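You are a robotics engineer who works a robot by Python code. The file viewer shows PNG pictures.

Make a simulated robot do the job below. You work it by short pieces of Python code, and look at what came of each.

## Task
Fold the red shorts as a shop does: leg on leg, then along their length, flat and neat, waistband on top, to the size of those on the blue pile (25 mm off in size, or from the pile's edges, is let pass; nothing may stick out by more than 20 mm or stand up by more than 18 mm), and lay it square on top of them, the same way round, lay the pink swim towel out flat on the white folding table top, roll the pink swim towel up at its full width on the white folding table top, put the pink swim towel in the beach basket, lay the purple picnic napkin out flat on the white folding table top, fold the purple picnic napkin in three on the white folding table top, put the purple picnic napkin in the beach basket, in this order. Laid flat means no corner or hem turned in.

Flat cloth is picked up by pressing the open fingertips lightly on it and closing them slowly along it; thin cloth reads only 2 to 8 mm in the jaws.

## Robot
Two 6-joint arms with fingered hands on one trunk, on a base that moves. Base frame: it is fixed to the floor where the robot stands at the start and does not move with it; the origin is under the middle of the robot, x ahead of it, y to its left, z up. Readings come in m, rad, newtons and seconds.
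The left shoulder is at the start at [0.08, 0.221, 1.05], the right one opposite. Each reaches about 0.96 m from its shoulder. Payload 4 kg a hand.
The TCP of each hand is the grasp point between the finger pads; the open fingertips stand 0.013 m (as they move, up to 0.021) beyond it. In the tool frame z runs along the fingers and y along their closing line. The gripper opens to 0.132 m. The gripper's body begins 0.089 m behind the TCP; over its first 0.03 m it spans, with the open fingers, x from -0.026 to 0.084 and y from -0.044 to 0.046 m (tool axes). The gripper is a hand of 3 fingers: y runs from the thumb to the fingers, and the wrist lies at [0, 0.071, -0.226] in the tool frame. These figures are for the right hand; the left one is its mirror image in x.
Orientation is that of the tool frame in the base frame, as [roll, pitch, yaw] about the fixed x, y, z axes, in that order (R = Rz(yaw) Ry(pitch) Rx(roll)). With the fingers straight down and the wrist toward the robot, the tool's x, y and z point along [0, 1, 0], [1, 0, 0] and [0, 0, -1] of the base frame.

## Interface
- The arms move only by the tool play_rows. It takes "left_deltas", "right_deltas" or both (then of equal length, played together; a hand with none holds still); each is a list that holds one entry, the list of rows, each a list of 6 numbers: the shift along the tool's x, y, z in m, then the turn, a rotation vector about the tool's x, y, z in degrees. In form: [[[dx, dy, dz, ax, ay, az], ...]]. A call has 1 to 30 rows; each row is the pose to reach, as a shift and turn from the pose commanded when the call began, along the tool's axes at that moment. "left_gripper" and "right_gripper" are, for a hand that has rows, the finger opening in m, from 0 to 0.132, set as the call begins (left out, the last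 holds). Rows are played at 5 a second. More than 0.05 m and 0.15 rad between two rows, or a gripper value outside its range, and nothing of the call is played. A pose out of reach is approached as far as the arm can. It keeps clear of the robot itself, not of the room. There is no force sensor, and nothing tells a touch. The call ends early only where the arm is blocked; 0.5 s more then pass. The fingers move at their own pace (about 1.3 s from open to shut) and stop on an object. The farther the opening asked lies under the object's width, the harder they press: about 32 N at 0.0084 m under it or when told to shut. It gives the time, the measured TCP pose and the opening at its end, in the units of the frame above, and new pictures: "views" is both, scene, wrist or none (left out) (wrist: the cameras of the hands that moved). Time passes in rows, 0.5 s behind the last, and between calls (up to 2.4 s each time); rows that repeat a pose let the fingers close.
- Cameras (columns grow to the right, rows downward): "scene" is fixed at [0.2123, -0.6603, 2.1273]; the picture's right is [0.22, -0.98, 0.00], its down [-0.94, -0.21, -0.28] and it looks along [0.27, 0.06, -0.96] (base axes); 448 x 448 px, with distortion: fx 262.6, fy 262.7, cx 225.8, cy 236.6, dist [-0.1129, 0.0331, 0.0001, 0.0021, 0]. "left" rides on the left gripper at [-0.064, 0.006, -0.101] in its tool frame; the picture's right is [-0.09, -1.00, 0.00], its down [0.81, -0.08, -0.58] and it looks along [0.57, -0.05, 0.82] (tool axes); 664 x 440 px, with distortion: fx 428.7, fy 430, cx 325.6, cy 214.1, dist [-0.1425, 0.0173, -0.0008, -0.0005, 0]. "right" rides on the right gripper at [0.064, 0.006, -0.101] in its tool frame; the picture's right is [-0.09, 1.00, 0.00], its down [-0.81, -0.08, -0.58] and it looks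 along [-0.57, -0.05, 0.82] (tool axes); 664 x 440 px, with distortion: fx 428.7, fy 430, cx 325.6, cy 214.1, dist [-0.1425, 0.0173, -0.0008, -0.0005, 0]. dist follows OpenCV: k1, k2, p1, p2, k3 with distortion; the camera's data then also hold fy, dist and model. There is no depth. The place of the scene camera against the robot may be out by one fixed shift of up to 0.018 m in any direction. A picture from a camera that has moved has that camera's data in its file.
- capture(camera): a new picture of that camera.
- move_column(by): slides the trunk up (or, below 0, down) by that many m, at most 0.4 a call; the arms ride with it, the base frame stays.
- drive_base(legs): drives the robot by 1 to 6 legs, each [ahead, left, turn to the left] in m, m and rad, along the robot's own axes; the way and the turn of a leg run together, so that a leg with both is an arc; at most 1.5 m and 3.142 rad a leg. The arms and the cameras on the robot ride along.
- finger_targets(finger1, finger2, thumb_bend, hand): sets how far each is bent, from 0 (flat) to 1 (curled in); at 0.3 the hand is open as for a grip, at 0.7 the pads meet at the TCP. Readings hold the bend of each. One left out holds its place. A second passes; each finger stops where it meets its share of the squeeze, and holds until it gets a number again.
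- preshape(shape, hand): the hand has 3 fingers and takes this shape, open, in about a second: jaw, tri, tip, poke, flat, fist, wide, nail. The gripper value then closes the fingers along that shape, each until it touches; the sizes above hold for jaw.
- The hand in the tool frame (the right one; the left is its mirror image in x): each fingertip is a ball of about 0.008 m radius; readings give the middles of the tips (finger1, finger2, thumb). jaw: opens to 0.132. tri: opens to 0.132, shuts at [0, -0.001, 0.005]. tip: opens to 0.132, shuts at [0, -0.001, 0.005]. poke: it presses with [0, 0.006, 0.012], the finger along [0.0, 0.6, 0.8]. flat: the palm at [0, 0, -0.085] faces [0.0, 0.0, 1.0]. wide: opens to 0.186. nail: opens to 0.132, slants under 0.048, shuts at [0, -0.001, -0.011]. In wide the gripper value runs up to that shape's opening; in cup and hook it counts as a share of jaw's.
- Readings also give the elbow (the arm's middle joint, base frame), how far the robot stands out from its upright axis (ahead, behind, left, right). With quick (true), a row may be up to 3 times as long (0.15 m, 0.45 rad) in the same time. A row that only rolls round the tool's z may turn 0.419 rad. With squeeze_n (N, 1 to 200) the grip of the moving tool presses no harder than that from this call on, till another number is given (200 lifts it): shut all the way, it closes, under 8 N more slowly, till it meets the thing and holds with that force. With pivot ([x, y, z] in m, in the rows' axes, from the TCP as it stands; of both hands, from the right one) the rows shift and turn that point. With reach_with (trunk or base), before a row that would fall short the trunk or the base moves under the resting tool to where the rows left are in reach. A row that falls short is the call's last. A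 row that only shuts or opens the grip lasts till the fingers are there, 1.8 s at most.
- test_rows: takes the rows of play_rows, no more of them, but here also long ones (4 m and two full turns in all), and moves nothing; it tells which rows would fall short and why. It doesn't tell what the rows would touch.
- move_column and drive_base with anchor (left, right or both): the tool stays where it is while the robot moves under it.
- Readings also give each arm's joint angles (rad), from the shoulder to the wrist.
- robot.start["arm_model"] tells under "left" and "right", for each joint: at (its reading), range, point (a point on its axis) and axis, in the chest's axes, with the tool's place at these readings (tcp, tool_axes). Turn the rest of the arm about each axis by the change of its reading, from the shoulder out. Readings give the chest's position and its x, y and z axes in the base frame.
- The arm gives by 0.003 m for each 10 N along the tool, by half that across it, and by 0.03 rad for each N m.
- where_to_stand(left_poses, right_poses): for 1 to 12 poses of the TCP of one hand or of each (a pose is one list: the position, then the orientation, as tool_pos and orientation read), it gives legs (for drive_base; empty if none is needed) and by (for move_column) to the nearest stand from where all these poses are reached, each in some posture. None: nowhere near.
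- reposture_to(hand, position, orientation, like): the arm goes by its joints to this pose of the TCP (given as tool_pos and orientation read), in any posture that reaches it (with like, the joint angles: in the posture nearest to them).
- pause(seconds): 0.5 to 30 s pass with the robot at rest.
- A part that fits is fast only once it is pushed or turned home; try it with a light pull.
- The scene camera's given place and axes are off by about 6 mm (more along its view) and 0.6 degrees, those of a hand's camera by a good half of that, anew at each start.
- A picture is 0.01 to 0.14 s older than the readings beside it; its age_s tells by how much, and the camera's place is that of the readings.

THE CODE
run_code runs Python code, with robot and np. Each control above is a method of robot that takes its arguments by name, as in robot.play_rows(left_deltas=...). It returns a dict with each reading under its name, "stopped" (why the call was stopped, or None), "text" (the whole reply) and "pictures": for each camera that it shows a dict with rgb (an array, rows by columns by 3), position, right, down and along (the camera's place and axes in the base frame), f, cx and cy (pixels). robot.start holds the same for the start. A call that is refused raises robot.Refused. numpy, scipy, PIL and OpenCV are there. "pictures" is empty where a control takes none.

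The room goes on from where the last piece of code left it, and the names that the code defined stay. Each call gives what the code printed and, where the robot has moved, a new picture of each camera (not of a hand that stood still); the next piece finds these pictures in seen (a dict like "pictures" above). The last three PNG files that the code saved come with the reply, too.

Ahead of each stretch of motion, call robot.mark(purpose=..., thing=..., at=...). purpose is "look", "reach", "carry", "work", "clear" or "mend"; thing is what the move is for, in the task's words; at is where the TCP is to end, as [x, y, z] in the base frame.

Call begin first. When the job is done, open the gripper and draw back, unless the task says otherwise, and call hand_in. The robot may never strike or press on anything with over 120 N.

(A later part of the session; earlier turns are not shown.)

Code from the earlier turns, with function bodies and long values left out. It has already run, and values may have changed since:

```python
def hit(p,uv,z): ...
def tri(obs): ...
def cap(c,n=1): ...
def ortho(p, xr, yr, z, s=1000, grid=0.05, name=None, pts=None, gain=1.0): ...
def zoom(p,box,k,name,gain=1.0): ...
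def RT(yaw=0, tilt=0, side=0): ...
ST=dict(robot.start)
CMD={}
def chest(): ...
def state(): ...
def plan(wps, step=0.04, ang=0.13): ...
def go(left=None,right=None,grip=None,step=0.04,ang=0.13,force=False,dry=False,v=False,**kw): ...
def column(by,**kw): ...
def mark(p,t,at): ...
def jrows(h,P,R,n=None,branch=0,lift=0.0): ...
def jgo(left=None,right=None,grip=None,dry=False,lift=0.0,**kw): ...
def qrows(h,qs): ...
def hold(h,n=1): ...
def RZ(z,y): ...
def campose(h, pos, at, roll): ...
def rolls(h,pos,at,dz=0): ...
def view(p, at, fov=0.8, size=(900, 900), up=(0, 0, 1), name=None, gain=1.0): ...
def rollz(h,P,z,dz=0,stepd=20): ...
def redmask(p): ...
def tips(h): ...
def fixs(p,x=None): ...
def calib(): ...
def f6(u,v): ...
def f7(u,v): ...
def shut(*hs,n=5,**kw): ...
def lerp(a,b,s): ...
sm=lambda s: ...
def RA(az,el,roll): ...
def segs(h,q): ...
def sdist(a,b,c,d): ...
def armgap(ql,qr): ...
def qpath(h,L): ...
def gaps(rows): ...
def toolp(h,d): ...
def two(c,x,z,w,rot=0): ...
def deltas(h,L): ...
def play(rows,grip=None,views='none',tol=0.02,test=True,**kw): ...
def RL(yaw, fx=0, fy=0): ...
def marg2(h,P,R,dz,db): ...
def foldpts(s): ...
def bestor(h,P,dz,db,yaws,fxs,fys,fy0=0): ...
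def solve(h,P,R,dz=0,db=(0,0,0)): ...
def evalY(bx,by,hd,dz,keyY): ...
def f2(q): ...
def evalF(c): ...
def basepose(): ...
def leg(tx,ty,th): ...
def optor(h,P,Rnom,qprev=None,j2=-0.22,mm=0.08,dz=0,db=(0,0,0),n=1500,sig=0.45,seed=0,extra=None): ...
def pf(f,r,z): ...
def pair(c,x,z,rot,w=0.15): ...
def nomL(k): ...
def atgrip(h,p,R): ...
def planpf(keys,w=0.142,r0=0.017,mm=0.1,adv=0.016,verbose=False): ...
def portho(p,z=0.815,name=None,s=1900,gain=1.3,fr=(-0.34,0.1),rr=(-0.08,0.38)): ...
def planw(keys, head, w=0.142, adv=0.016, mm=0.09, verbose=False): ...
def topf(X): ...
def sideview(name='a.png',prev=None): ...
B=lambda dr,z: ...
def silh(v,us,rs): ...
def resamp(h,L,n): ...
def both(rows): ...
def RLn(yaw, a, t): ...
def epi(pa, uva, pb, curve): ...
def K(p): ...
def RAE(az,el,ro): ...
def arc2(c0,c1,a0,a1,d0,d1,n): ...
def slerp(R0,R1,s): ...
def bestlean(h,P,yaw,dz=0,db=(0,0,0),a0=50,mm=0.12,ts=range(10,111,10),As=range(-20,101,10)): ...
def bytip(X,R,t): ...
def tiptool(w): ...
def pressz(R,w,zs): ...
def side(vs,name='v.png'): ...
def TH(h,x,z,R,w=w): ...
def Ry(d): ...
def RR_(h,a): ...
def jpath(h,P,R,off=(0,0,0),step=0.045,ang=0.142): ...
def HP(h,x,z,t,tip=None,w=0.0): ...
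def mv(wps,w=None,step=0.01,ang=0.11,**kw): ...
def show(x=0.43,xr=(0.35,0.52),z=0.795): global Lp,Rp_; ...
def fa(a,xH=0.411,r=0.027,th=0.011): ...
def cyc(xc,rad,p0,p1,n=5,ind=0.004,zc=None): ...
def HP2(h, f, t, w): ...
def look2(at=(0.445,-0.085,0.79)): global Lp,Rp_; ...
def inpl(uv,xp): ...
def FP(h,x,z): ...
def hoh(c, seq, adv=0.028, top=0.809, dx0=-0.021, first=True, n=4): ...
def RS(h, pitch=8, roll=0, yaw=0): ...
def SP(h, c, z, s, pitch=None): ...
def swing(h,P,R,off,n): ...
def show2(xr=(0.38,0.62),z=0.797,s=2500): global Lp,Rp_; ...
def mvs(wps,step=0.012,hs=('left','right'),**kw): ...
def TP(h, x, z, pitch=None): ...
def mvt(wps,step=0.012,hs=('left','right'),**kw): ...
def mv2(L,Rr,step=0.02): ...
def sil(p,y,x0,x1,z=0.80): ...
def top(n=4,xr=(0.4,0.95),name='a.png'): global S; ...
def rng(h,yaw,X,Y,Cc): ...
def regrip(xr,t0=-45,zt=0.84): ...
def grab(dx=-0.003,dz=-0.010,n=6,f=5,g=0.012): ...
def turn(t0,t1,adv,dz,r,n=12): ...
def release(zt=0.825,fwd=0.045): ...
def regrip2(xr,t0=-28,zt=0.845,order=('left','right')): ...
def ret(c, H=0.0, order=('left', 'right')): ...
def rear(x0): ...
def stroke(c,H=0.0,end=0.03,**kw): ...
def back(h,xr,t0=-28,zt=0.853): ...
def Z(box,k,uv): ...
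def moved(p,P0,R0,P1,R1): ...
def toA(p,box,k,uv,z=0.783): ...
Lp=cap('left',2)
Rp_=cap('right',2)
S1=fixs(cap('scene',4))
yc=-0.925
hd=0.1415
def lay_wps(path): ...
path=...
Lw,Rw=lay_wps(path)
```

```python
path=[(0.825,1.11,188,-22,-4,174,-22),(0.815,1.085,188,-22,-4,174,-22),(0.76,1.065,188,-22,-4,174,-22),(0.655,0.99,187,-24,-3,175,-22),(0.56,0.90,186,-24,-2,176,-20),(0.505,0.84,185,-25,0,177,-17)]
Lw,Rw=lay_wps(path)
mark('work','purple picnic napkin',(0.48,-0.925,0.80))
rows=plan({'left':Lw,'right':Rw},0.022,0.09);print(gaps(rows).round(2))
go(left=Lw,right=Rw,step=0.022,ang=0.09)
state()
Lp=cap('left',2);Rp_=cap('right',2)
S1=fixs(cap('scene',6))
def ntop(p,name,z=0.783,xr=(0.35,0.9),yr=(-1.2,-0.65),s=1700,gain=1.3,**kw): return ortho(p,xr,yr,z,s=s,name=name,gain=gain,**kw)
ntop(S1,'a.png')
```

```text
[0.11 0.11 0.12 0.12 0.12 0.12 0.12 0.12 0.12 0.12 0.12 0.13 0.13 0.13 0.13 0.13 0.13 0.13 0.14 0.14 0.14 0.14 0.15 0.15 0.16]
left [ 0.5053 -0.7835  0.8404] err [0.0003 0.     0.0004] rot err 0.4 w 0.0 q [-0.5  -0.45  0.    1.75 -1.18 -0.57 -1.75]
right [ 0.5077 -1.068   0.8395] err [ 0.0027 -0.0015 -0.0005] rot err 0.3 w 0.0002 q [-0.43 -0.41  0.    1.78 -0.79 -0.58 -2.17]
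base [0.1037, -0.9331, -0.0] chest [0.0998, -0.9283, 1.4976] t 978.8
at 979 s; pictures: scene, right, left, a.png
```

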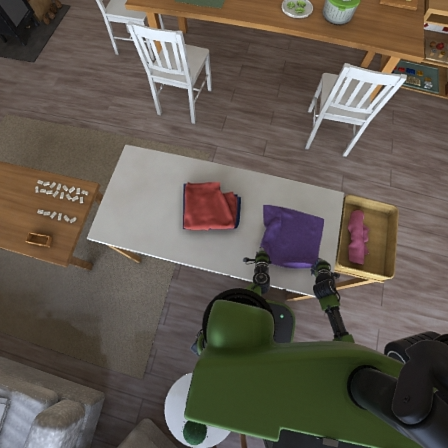

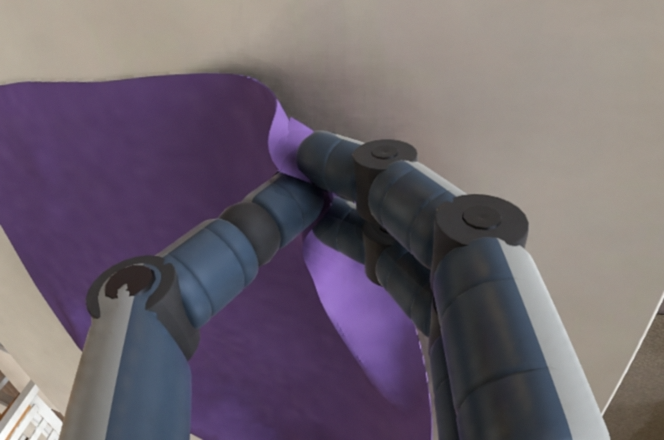

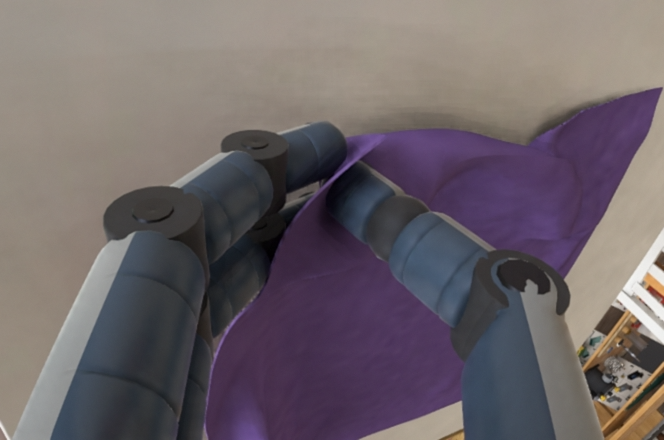

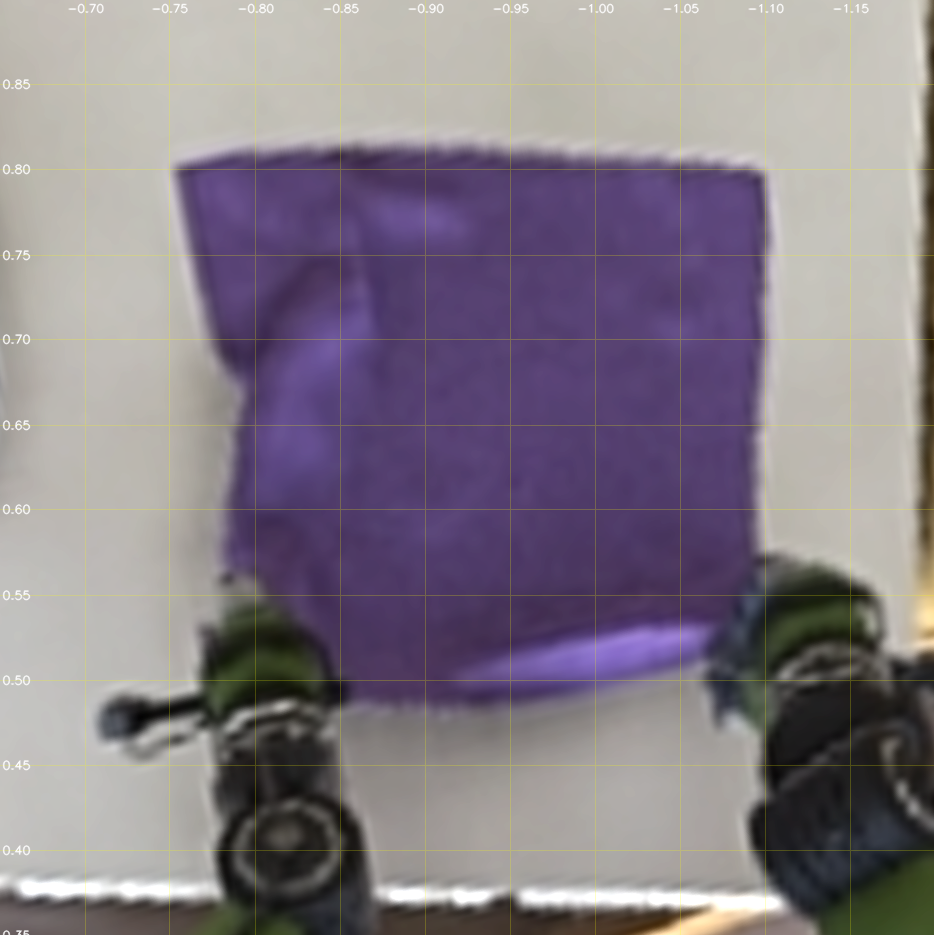

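```python
Lp=cap('left',10);Rp_=cap('right',10)
zoom(Lp,(250,60,664,340),2.8,'a.png',2.0)
zoom(Rp_,(150,40,480,440),2.4,'b.png',1.9)
print(ST['left_fingertips'],ST['right_fingertips'])
```

```text
[[-0.012, 0.0039, 0.0073], [0.0126, 0.0029, 0.006], [0.0001, -0.0056, 0.0048]] [[0.0123, 0.0018, 0.0054], [-0.0123, 0.0032, 0.0061], [-0.0003, -0.0081, 0.0054]]
at 979 s; pictures: a.png, b.png
```

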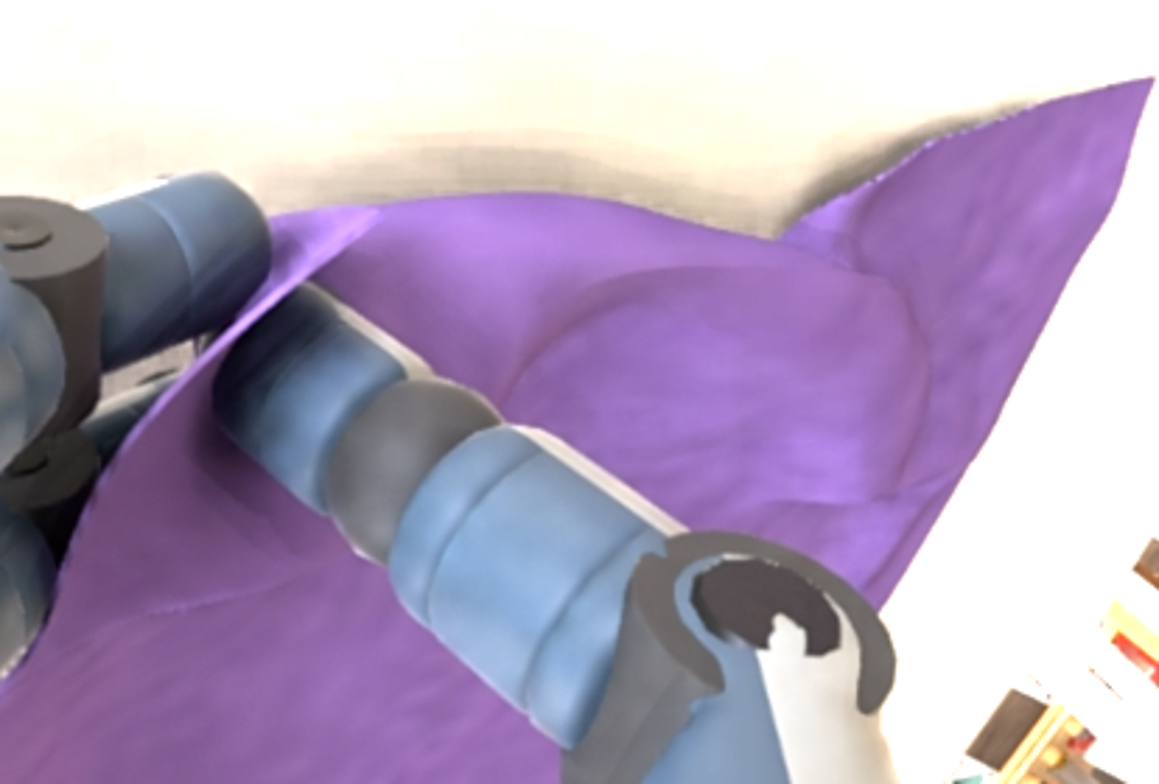

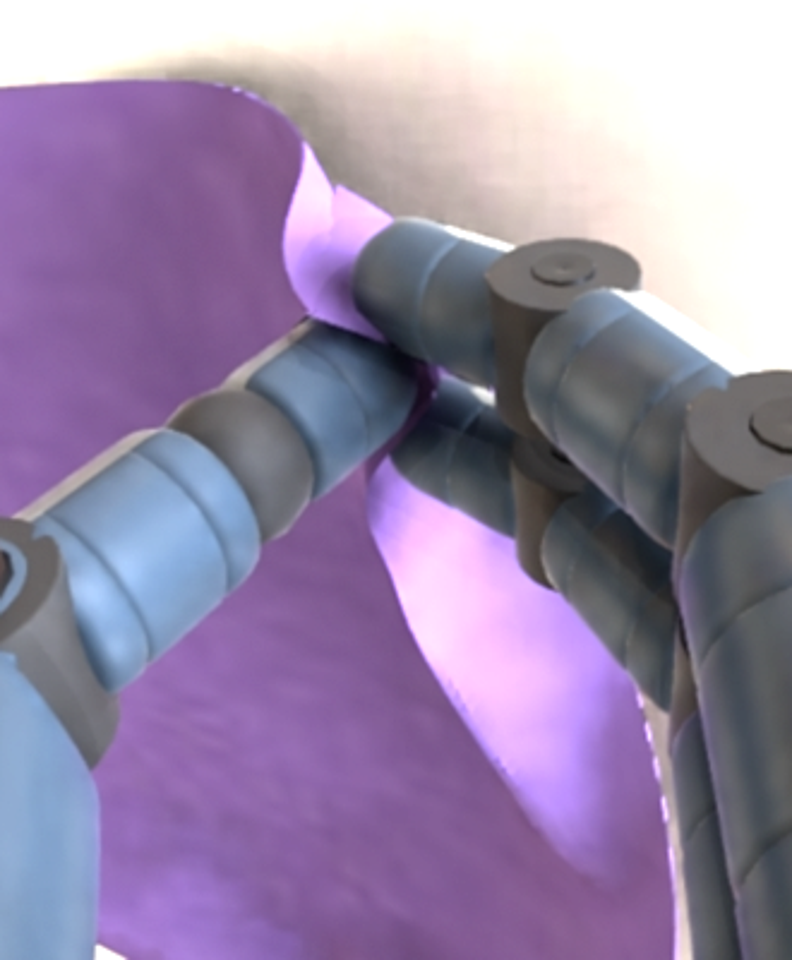

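```python
mark('mend','purple picnic napkin',(0.65,-0.925,0.99))
Lw=[((0.565,-0.776,0.905),RT(186,-24,2)),((0.655,-0.772,0.99),RT(188,-24,4))]
Rw=[((0.565,-1.0665,0.905),RT(176,-20)),((0.655,-1.0665,0.99),RT(175,-22))]
go(left=Lw,right=Rw,step=0.025,ang=0.09)
state();print(ST['left_fingertips'],ST['right_fingertips'])
Lp=cap('left',4);Rp_=cap('right',2)
S1=fixs(cap('scene',6))
ntop(S1,'a.png')
zoom(Lp,(150,0,600,340),2.5,'b.png',1.7)
```

```text
left [ 0.6552 -0.7714  0.9885] err [ 0.0002  0.0006 -0.0015] rot err 0.4 w 0.0 q [-0.22 -0.14  0.    1.95 -0.41 -0.76 -2.64]
right [ 0.6559 -1.0668  0.9897] err [ 0.0009 -0.0003 -0.0003] rot err 0.6 w 0.0002 q [-0.28 -0.1   0.    1.94 -0.43 -0.83 -2.66]
base [0.1037, -0.9331, -0.0] chest [0.1009, -0.9272, 1.4977] t 981.4
[[-0.012, 0.0039, 0.0073], [0.0126, 0.0029, 0.006], [0.0001, -0.0056, 0.0048]] [[0.0123, 0.0018, 0.0054], [-0.0123, 0.0032, 0.0061], [-0.0003, -0.0081, 0.0054]]
at 982 s; pictures: scene, right, left, a.png, b.png
```

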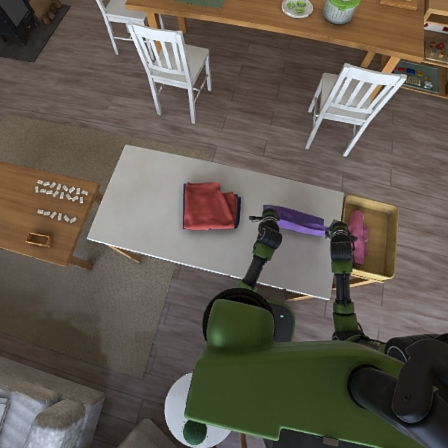

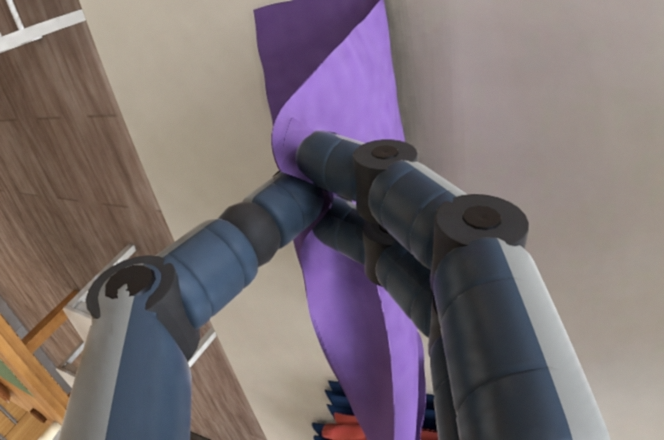

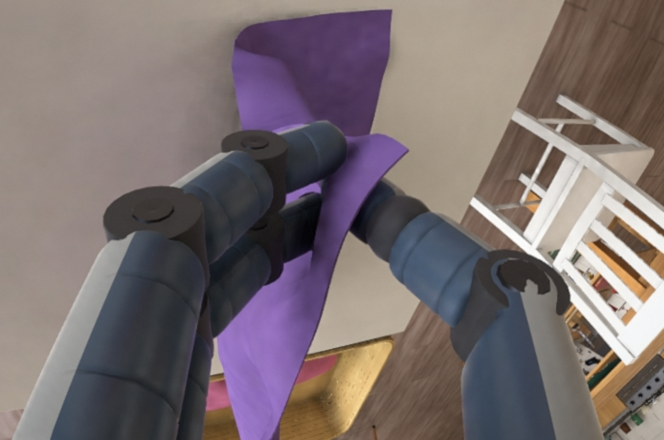

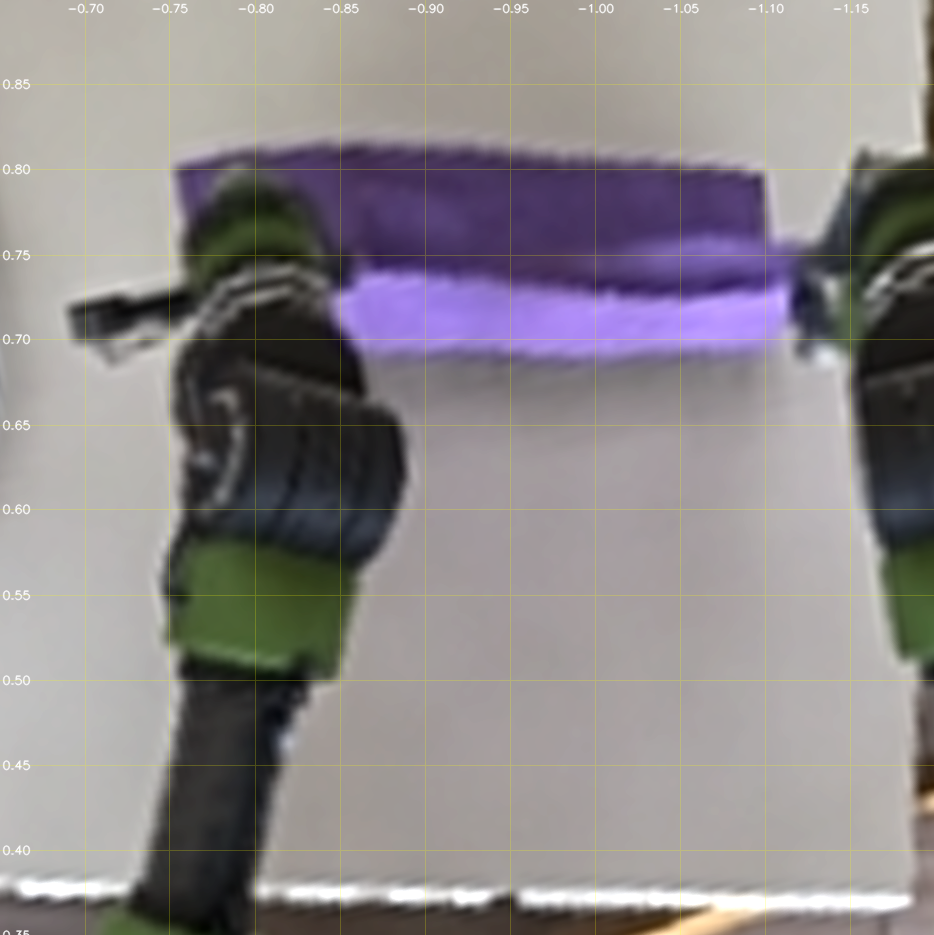

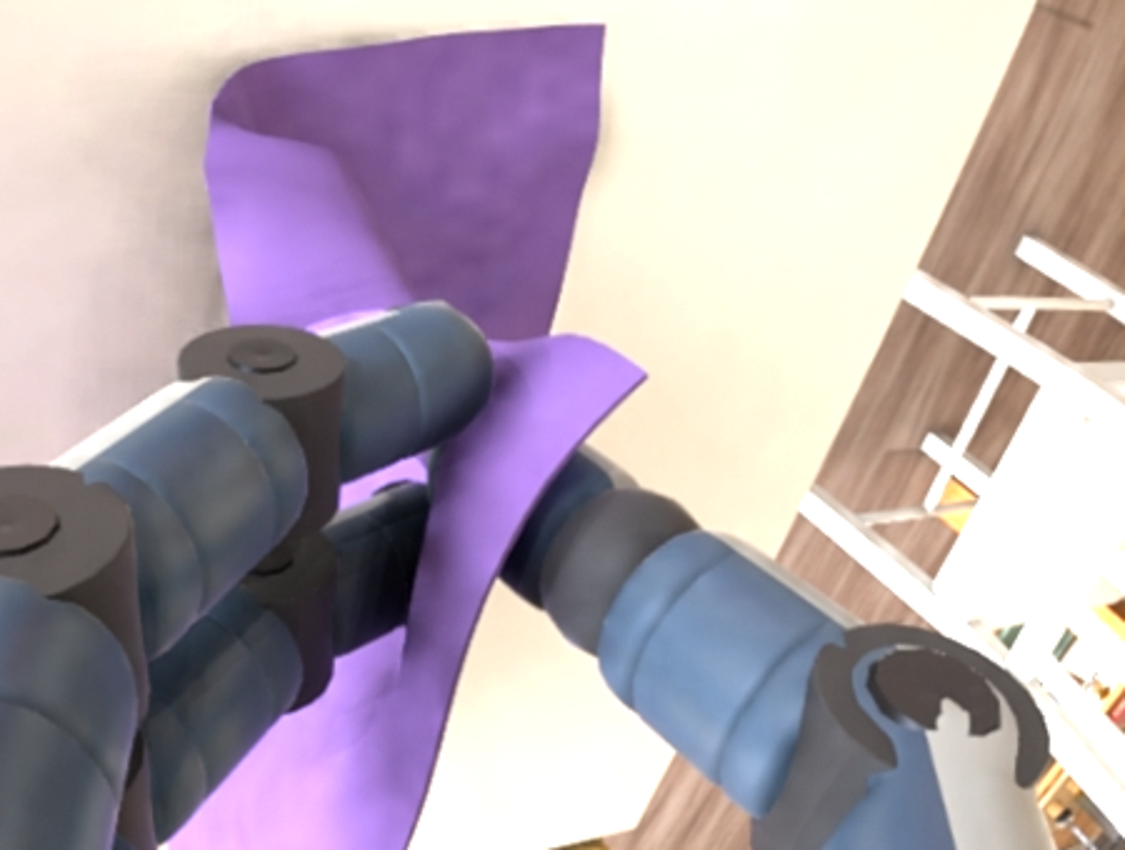

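```python
mark('work','purple picnic napkin',(0.50,-0.92,0.81))
Lw=[((0.58,-0.771,0.905),RT(186,-24,4)),((0.525,-0.771,0.845),RT(185,-24,4))]
Rw=[((0.58,-1.0675,0.905),RT(176,-20)),((0.525,-1.0675,0.845),RT(177,-17))]
go(left=Lw,right=Rw,step=0.018,ang=0.09)
state();print(ST['left_fingertips'],ST['right_fingertips'])
Lp=cap('left',4);Rp_=cap('right',2)
S1=fixs(cap('scene',6))
ntop(S1,'a.png')
zoom(Lp,(150,0,664,440),2,'b.png',1.7)
```

```text
left [ 0.5252 -0.7709  0.8447] err [ 0.0002  0.0001 -0.0003] rot err 0.2 w 0.0 q [-0.31 -0.44  0.    1.76 -0.95 -0.38 -2.  ]
right [ 0.527  -1.0683  0.8455] err [ 0.002  -0.0008  0.0005] rot err 0.5 w 0.0002 q [-0.39 -0.37  0.    1.78 -0.71 -0.56 -2.26]
base [0.1037, -0.9331, -0.0] chest [0.101, -0.9273, 1.4977] t 984.7
[[-0.012, 0.0039, 0.0073], [0.0126, 0.0029, 0.006], [0.0001, -0.0056, 0.0048]] [[0.0123, 0.0018, 0.0054], [-0.0123, 0.0032, 0.0061], [-0.0003, -0.0081, 0.0054]]
at 985 s; pictures: scene, right, left, a.png, b.png
```

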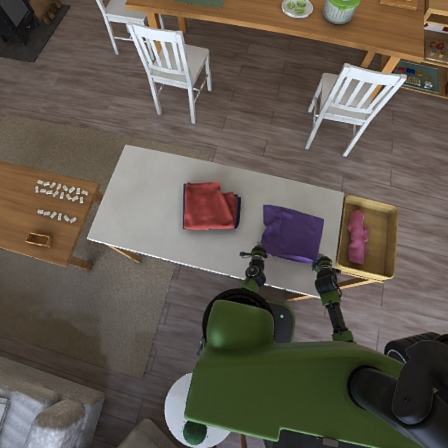

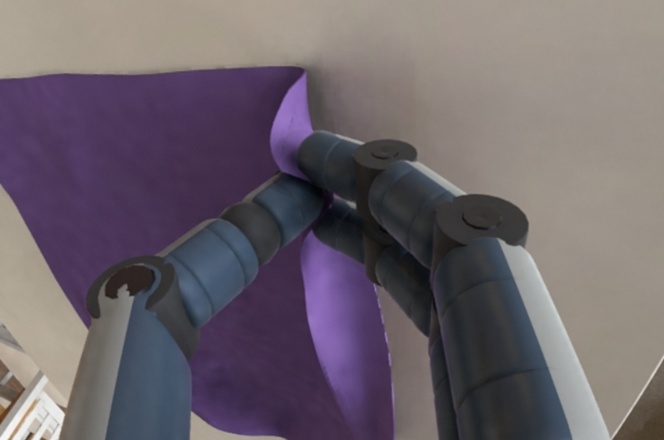

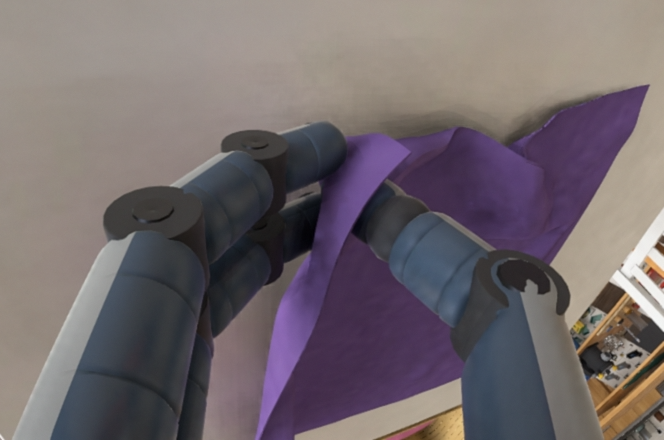

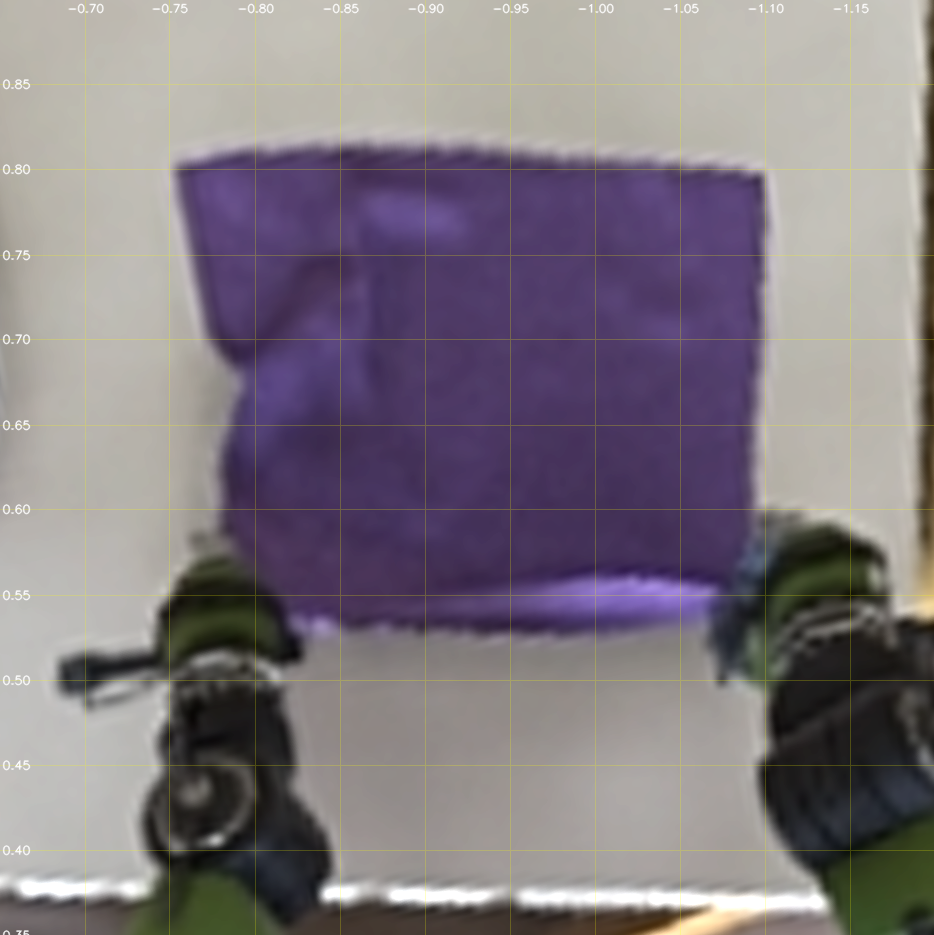

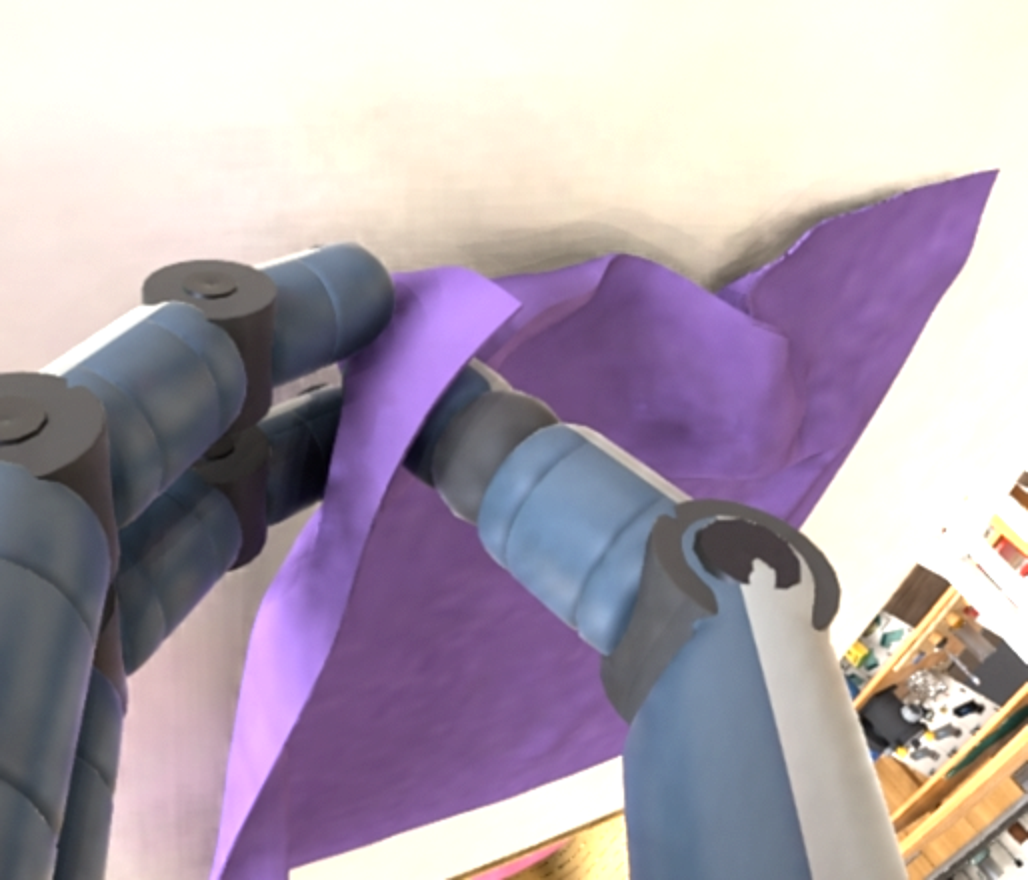

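```python
mark('work','purple picnic napkin',(0.485,-0.92,0.803))
Lw=[((0.497,-0.771,0.815),RT(185,-26,2)),((0.486,-0.771,0.803),RT(185,-28,0))]
Rw=[((0.493,-1.0675,0.815),RT(177,-14)),((0.478,-1.0675,0.802),RT(177,-12))]
go(left=Lw,right=Rw,step=0.014,ang=0.09)
Rp0=cap('right',2)
mark('clear','purple picnic napkin',(0.47,-1.06,0.86))
go(right=[((0.474,-1.0675,0.803),RT(177,-12)),((0.472,-1.0675,0.806),RT(177,-12)),((0.47,-1.0675,0.815),RT(177,-12))],grip={'right':0.035})
go(right=[((0.48,-1.06,0.88),RT(174,-12))],step=0.025)
state();print(ST['left_fingertips'],ST['right_fingertips'])
Lp=cap('left',4);Rp_=cap('right',2)
S1=fixs(cap('scene',6))
ntop(S1,'a.png')
zoom(Lp,(150,0,664,440),2,'b.png',1.7)
```

```text
left [ 0.4859 -0.7711  0.8029] err [-0.0001 -0.0001 -0.0001] rot err 0.3 w 0.0 q [-0.51 -0.47  0.    1.61 -1.52 -0.55 -1.38]
right [ 0.4808 -1.0611  0.8798] err [ 0.0008 -0.0011 -0.0002] rot err 0.4 w 0.0362 q [-0.49 -0.45  0.    1.96 -0.65 -0.8  -2.26]
base [0.1037, -0.9331, -0.0] chest [0.1009, -0.9273, 1.4976] t 988.7
[[-0.012, 0.0039, 0.0073], [0.0126, 0.0029, 0.006], [0.0001, -0.0056, 0.0048]] [[0.0122, 0.0265, 0.0051], [-0.012, 0.0258, 0.0049], [-0.0002, -0.0274, 0.0046]]
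at 989 s; pictures: scene, right, left, a.png, b.png
```

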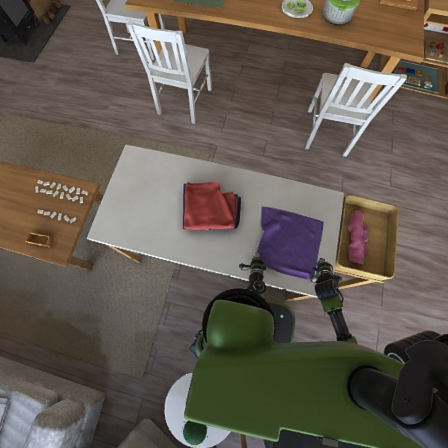

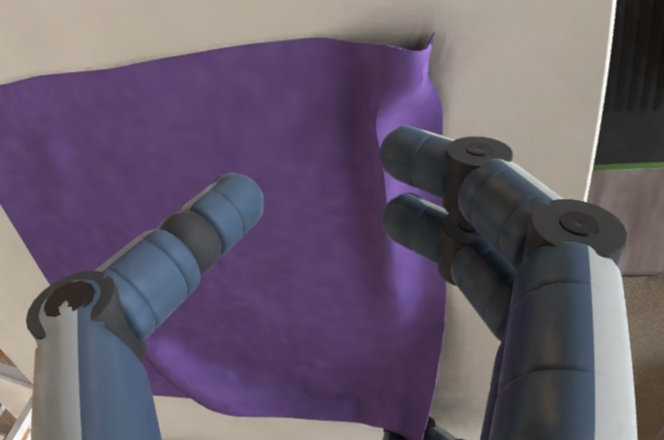

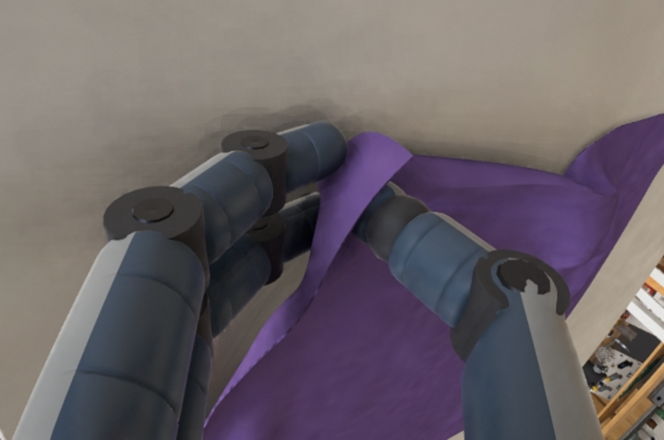

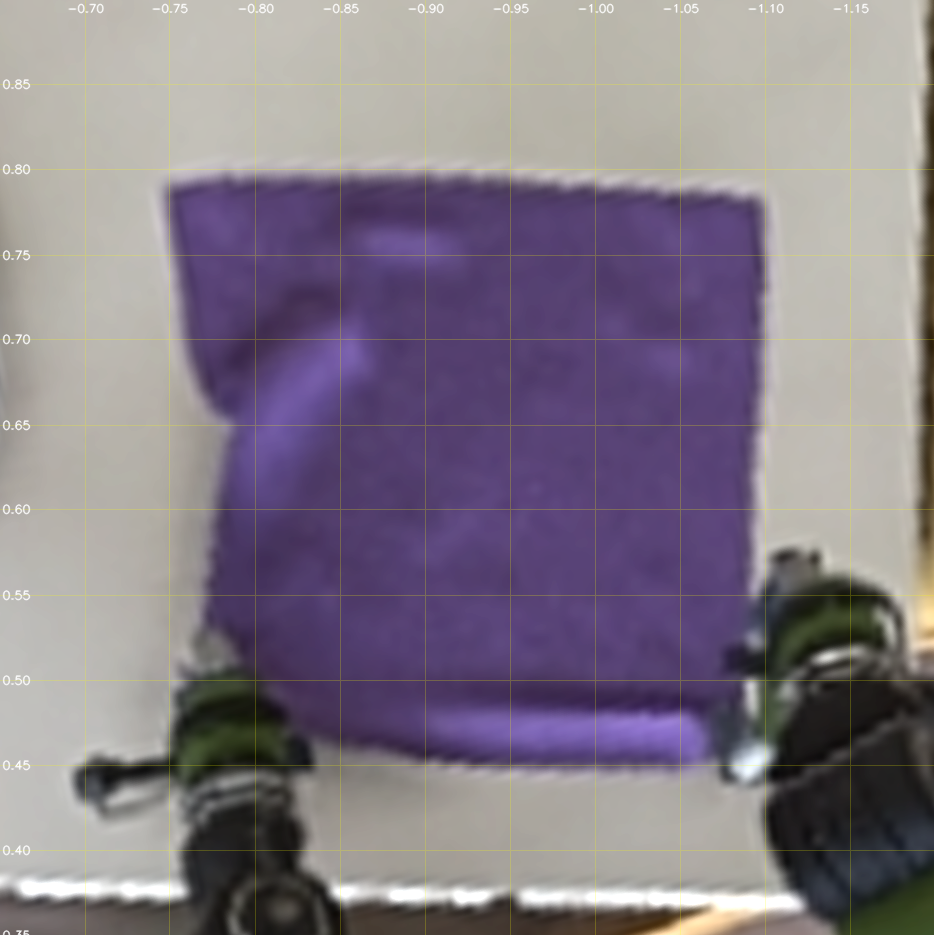

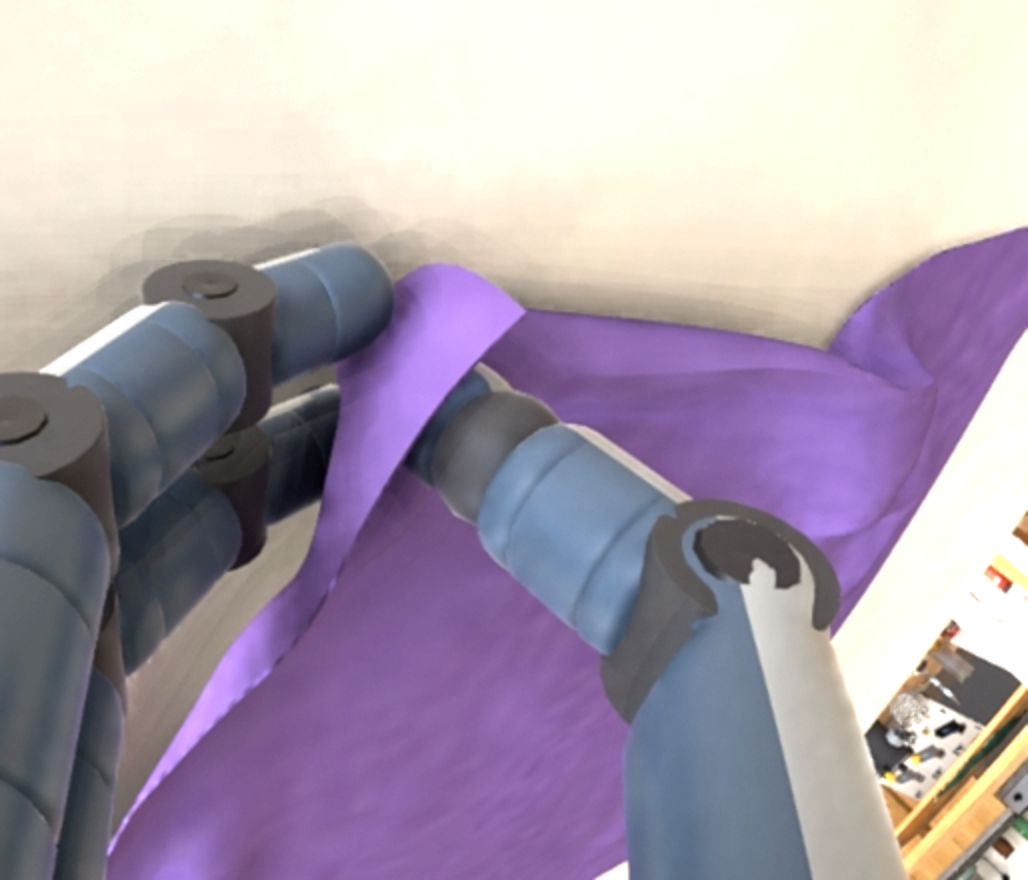

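```python
for dz in (0,-0.08,-0.15):
    print(dz,[ (t,s,round(float(solve('right',(0.765,-0.775,0.797),RT(178,t,s),dz)[1]),2)) for t in (-15,-25,-35) for s in (-10,-20)], solve('left',*CMD['left'],dz))
mark('mend','purple picnic napkin',(0.765,-0.775,0.80))
Rw=[((0.65,-0.885,0.875),RT(172,-18,-12))]
ok=go(right=Rw,dry=True);print(gaps(plan({'right':Rw})).round(2))
if ok:
    go(right=Rw,grip={'right':0.07})
    Rp_=cap('right',10);RN10=Rp_
    zoom(Rp_,(100,100,560,440),2.5,'a.png',2.0)
    ntop(Rp_,'b.png',xr=(0.5,0.85),yr=(-0.95,-0.7),s=3000,gain=1.8,grid=0.02)
```

```text
0 [(-15, -10, -9.0), (-15, -20, -9.0), (-25, -10, -9.0), (-25, -20, -9.0), (-35, -10, -9.0), (-35, -20, -9.0)] (array([-0.5124, -0.4769,  0.    ,  1.6329, -1.5093, -0.5508, -1.3952]), np.float64(0.6749767155118378))
-0.08 [(-15, -10, 0.55), (-15, -20, 0.69), (-25, -10, 0.61), (-25, -20, 0.72), (-35, -10, 0.56), (-35, -20, 0.68)] (array([-0.5132, -0.5623,  0.    ,  1.9315, -1.186 , -0.5995, -1.7789]), np.float64(0.5896045833498019))
-0.15 [(-15, -10, 0.89), (-15, -20, 0.81), (-25, -10, 0.99), (-25, -20, 1.06), (-35, -10, 0.99), (-35, -20, 1.06)] (array([-0.5138, -0.6031,  0.    ,  2.1598, -0.9659, -0.6898, -2.0534]), np.float64(0.40586625948330424))
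chk right n 7 margin 0.64 elbowz 1.12 jump 0.10 qend [-0.62  0.08  0.    1.43 -0.78 -0.72 -1.94]  []
[0.17 0.16 0.14 0.13 0.12 0.12 0.11]
at 991 s; pictures: scene, right, a.png, b.png
```

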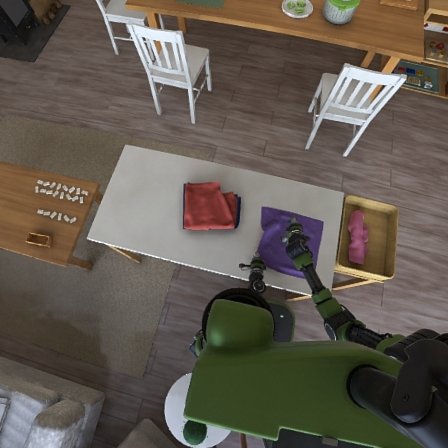

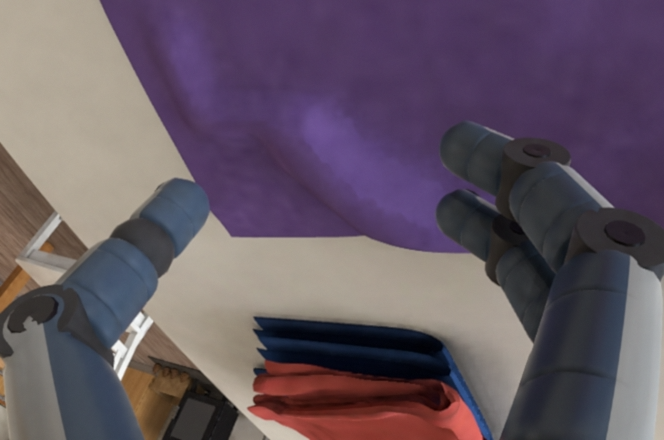

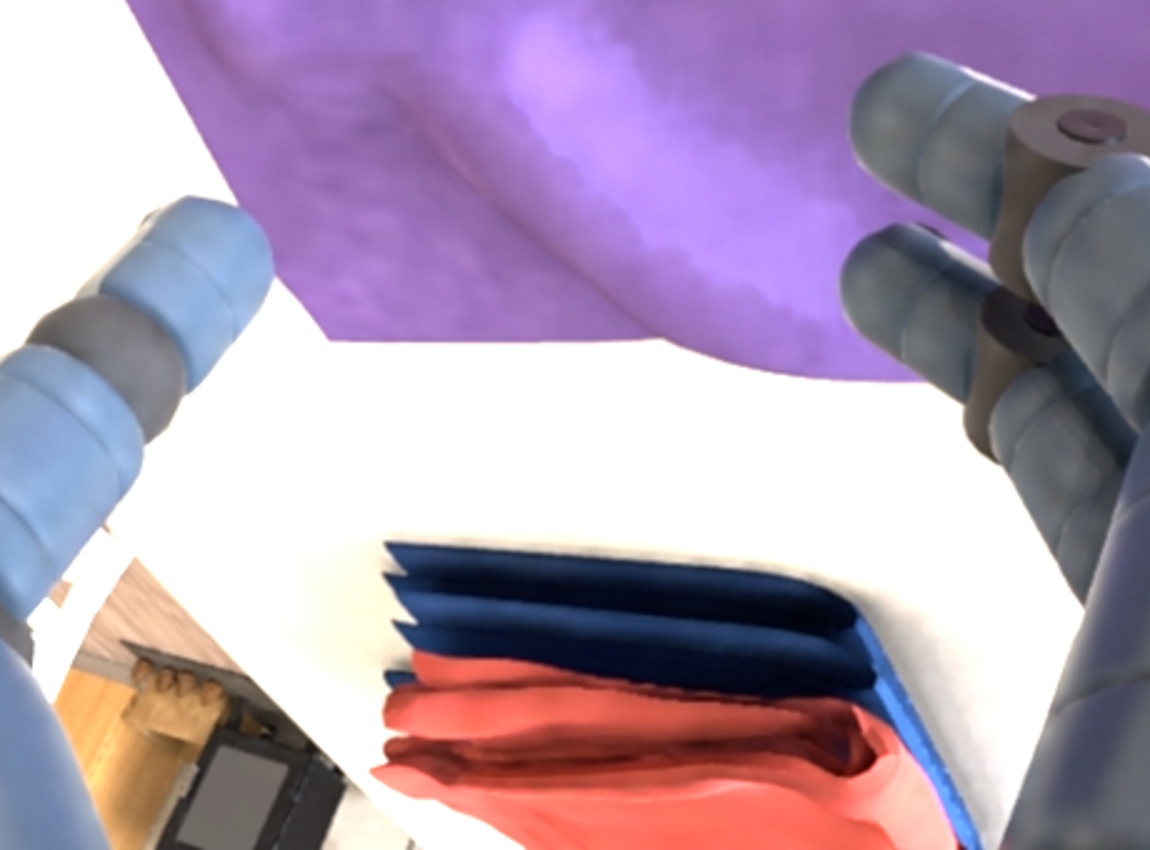

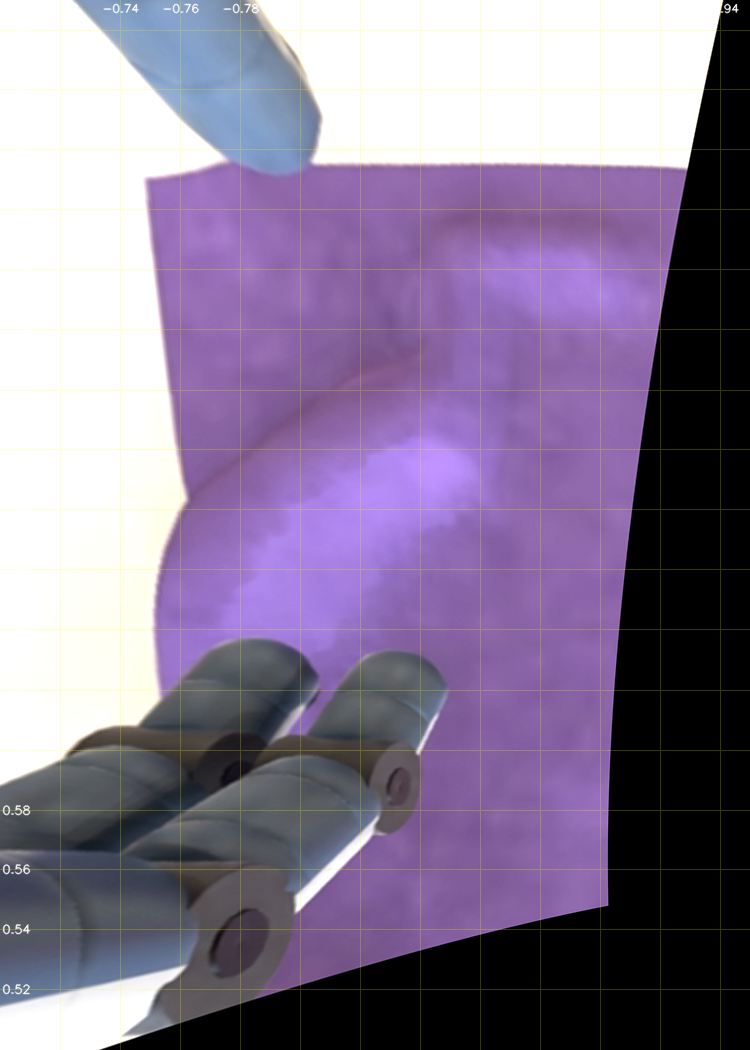

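```python
r=column(-0.10,anchor='both');print(r['stopped'])
Rs=RT(178,-22,-6)
w=0.02
def fmid(R,w=0.02): return R@np.array([0,w/2+0.008,0.0055])
def byfing(X,R,w=0.02): return np.array(X,float)-fmid(R,w)
Rw=[(byfing((0.74,-0.79,0.835),Rs),Rs),(byfing((0.752,-0.777,0.80),Rs),Rs)]
ok=go(right=Rw,dry=True);print(gaps(plan({'right':Rw})).round(2))
go(right=Rw,grip={'right':w},step=[0.04,0.02])
print(tips('right'),ST['right_fingertips']);state()
```

```text
None
chk right n 5 margin 0.75 elbowz 1.03 jump 0.27 qend [-0.68  0.57  0.    0.79 -1.04 -0.64 -1.77]  []
[0.11 0.1  0.09 0.09 0.08]
[[ 0.7524 -0.7904  0.7997]
 [ 0.7527 -0.7667  0.8016]
 [ 0.7864 -0.7798  0.8156]] [[0.0116, 0.0179, 0.0048], [-0.0122, 0.0177, 0.0053], [-0.0004, -0.0192, 0.0038]]
left [ 0.487  -0.7707  0.8023] err [ 0.0016 -0.0001  0.0003] rot err 0.0 w 0.0 q [-0.51 -0.57  0.    1.97 -1.13 -0.62 -1.84]
right [ 0.7672 -0.7799  0.8119] err [ 0.0006 -0.0018  0.0001] rot err 0.2 w 0.0201 q [-0.68  0.57  0.    0.78 -1.05 -0.64 -1.76]
base [0.1037, -0.9331, -0.0] chest [0.1016, -0.9277, 1.4009] t 995.2
at 995 s; pictures: scene, right
```

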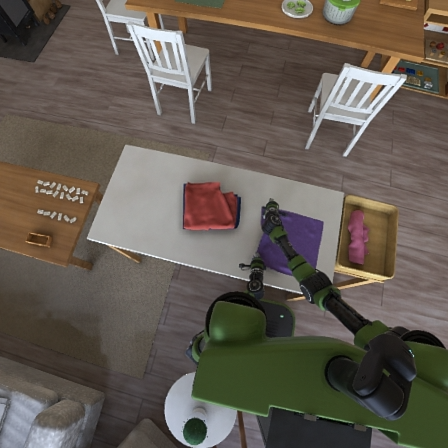

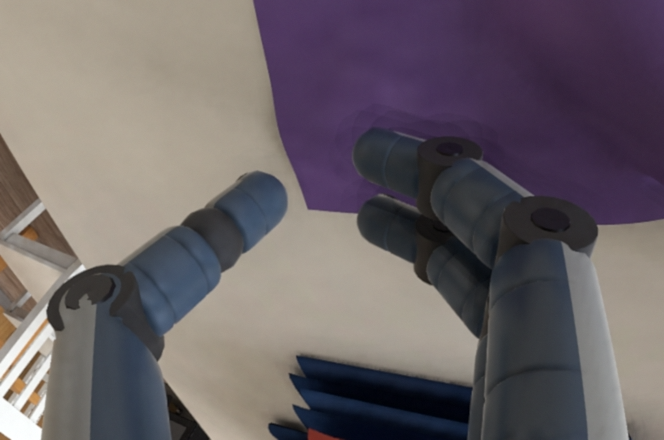

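```python
mark('work','purple picnic napkin',(0.79,-0.772,0.80))
Rs=RT(178,-22,1)
go(right=[(byfing((0.752,-0.776,0.7885),Rs),Rs)],step=0.006)
print(tips('right'))
go(right=[(byfing((0.772,-0.773,0.7885),Rs),Rs)],step=0.005)
print(tips('right'),ST['left_fingertips']);state()
Lp=cap('left',4);Rp_=cap('right',2)
S1=fixs(cap('scene',6))
ntop(S1,'a.png')
zoom(Lp,(150,0,664,440),2,'b.png',1.7)
```

```text
[[ 0.7527 -0.7887  0.7894]
 [ 0.7544 -0.765   0.7891]
 [ 0.7872 -0.7778  0.8039]]
chk right n 5 margin 0.19 elbowz 1.14 jump 0.16 qend [-0.7   0.85  0.    0.22 -1.4  -0.66 -1.39] BAD [(3, 'far'), (4, 'far')]
Traceback (most recent call last):
  File "code373", line 5, in <module>
    go(right=[(byfing((0.772,-0.773,0.7885),Rs),Rs)],step=0.005)
    ~~^^^^^^^^^^^^^^^^^^^^^^^^^^^^^^^^^^^^^^^^^^^^^^^^^^^^^^^^^^
  File "code7", line 78, in go
    if not ok and not force: raise RuntimeError('plan not reachable')
                             ^^^^^^^^^^^^^^^^^^^^^^^^^^^^^^^^^^^^^^^^
RuntimeError: plan not reachable
at 996 s; pictures: scene, right
```

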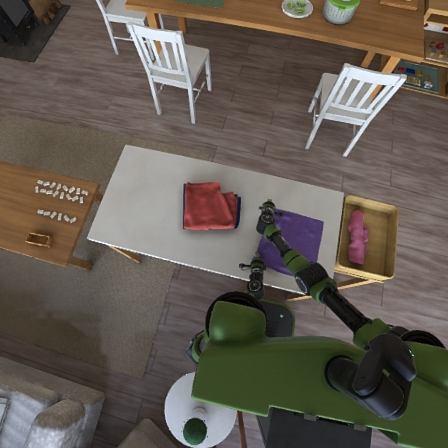

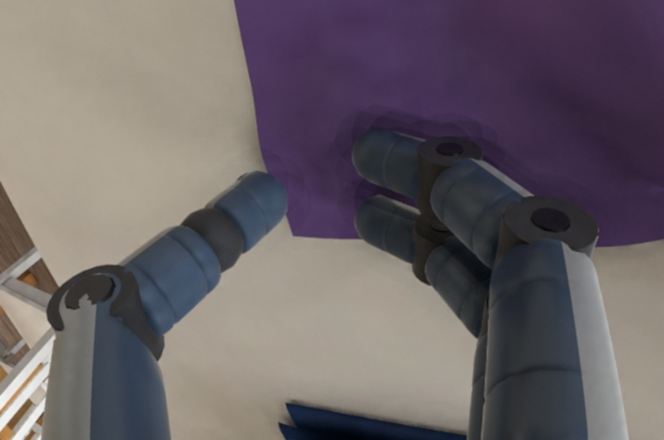

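```python
Pl,Rl=CMD['left']
Pr,Rr_=CMD['right']
go(left=[(Pl+[0,0,0],Rl),(Pl+[-0.018,0.004,0],Rl)],right=[(Pr+[0,0,-0.0012],Rr_),(Pr+[0,0,-0.0012],Rr_)],step=0.005)
print(tips('right'),ST['left_fingertips']);state()
Lp=cap('left',4);Rp_=cap('right',2)
S1=fixs(cap('scene',6))
ntop(S1,'a.png')
zoom(Lp,(150,0,664,440),2,'b.png',1.7)
```

```text
[[ 0.7518 -0.7882  0.7899]
 [ 0.7522 -0.7651  0.7886]
 [ 0.7863 -0.7773  0.8044]] [[-0.012, 0.0039, 0.0073], [0.0126, 0.0029, 0.006], [0.0001, -0.0056, 0.0048]]
left [ 0.4666 -0.7675  0.8019] err [-0.0008 -0.0009 -0.0001] rot err 0.1 w 0.0 q [-0.56 -0.62  0.    2.   -1.18 -0.64 -1.77]
right [ 0.7671 -0.777   0.8008] err [ 0.0005 -0.0006  0.0017] rot err 0.4 w 0.021 q [-0.72  0.71  0.    0.49 -1.24 -0.71 -1.59]
base [0.1037, -0.9331, -0.0] chest [0.1013, -0.9276, 1.4009] t 998.4
at 998 s; pictures: scene, left, a.png, b.png
```

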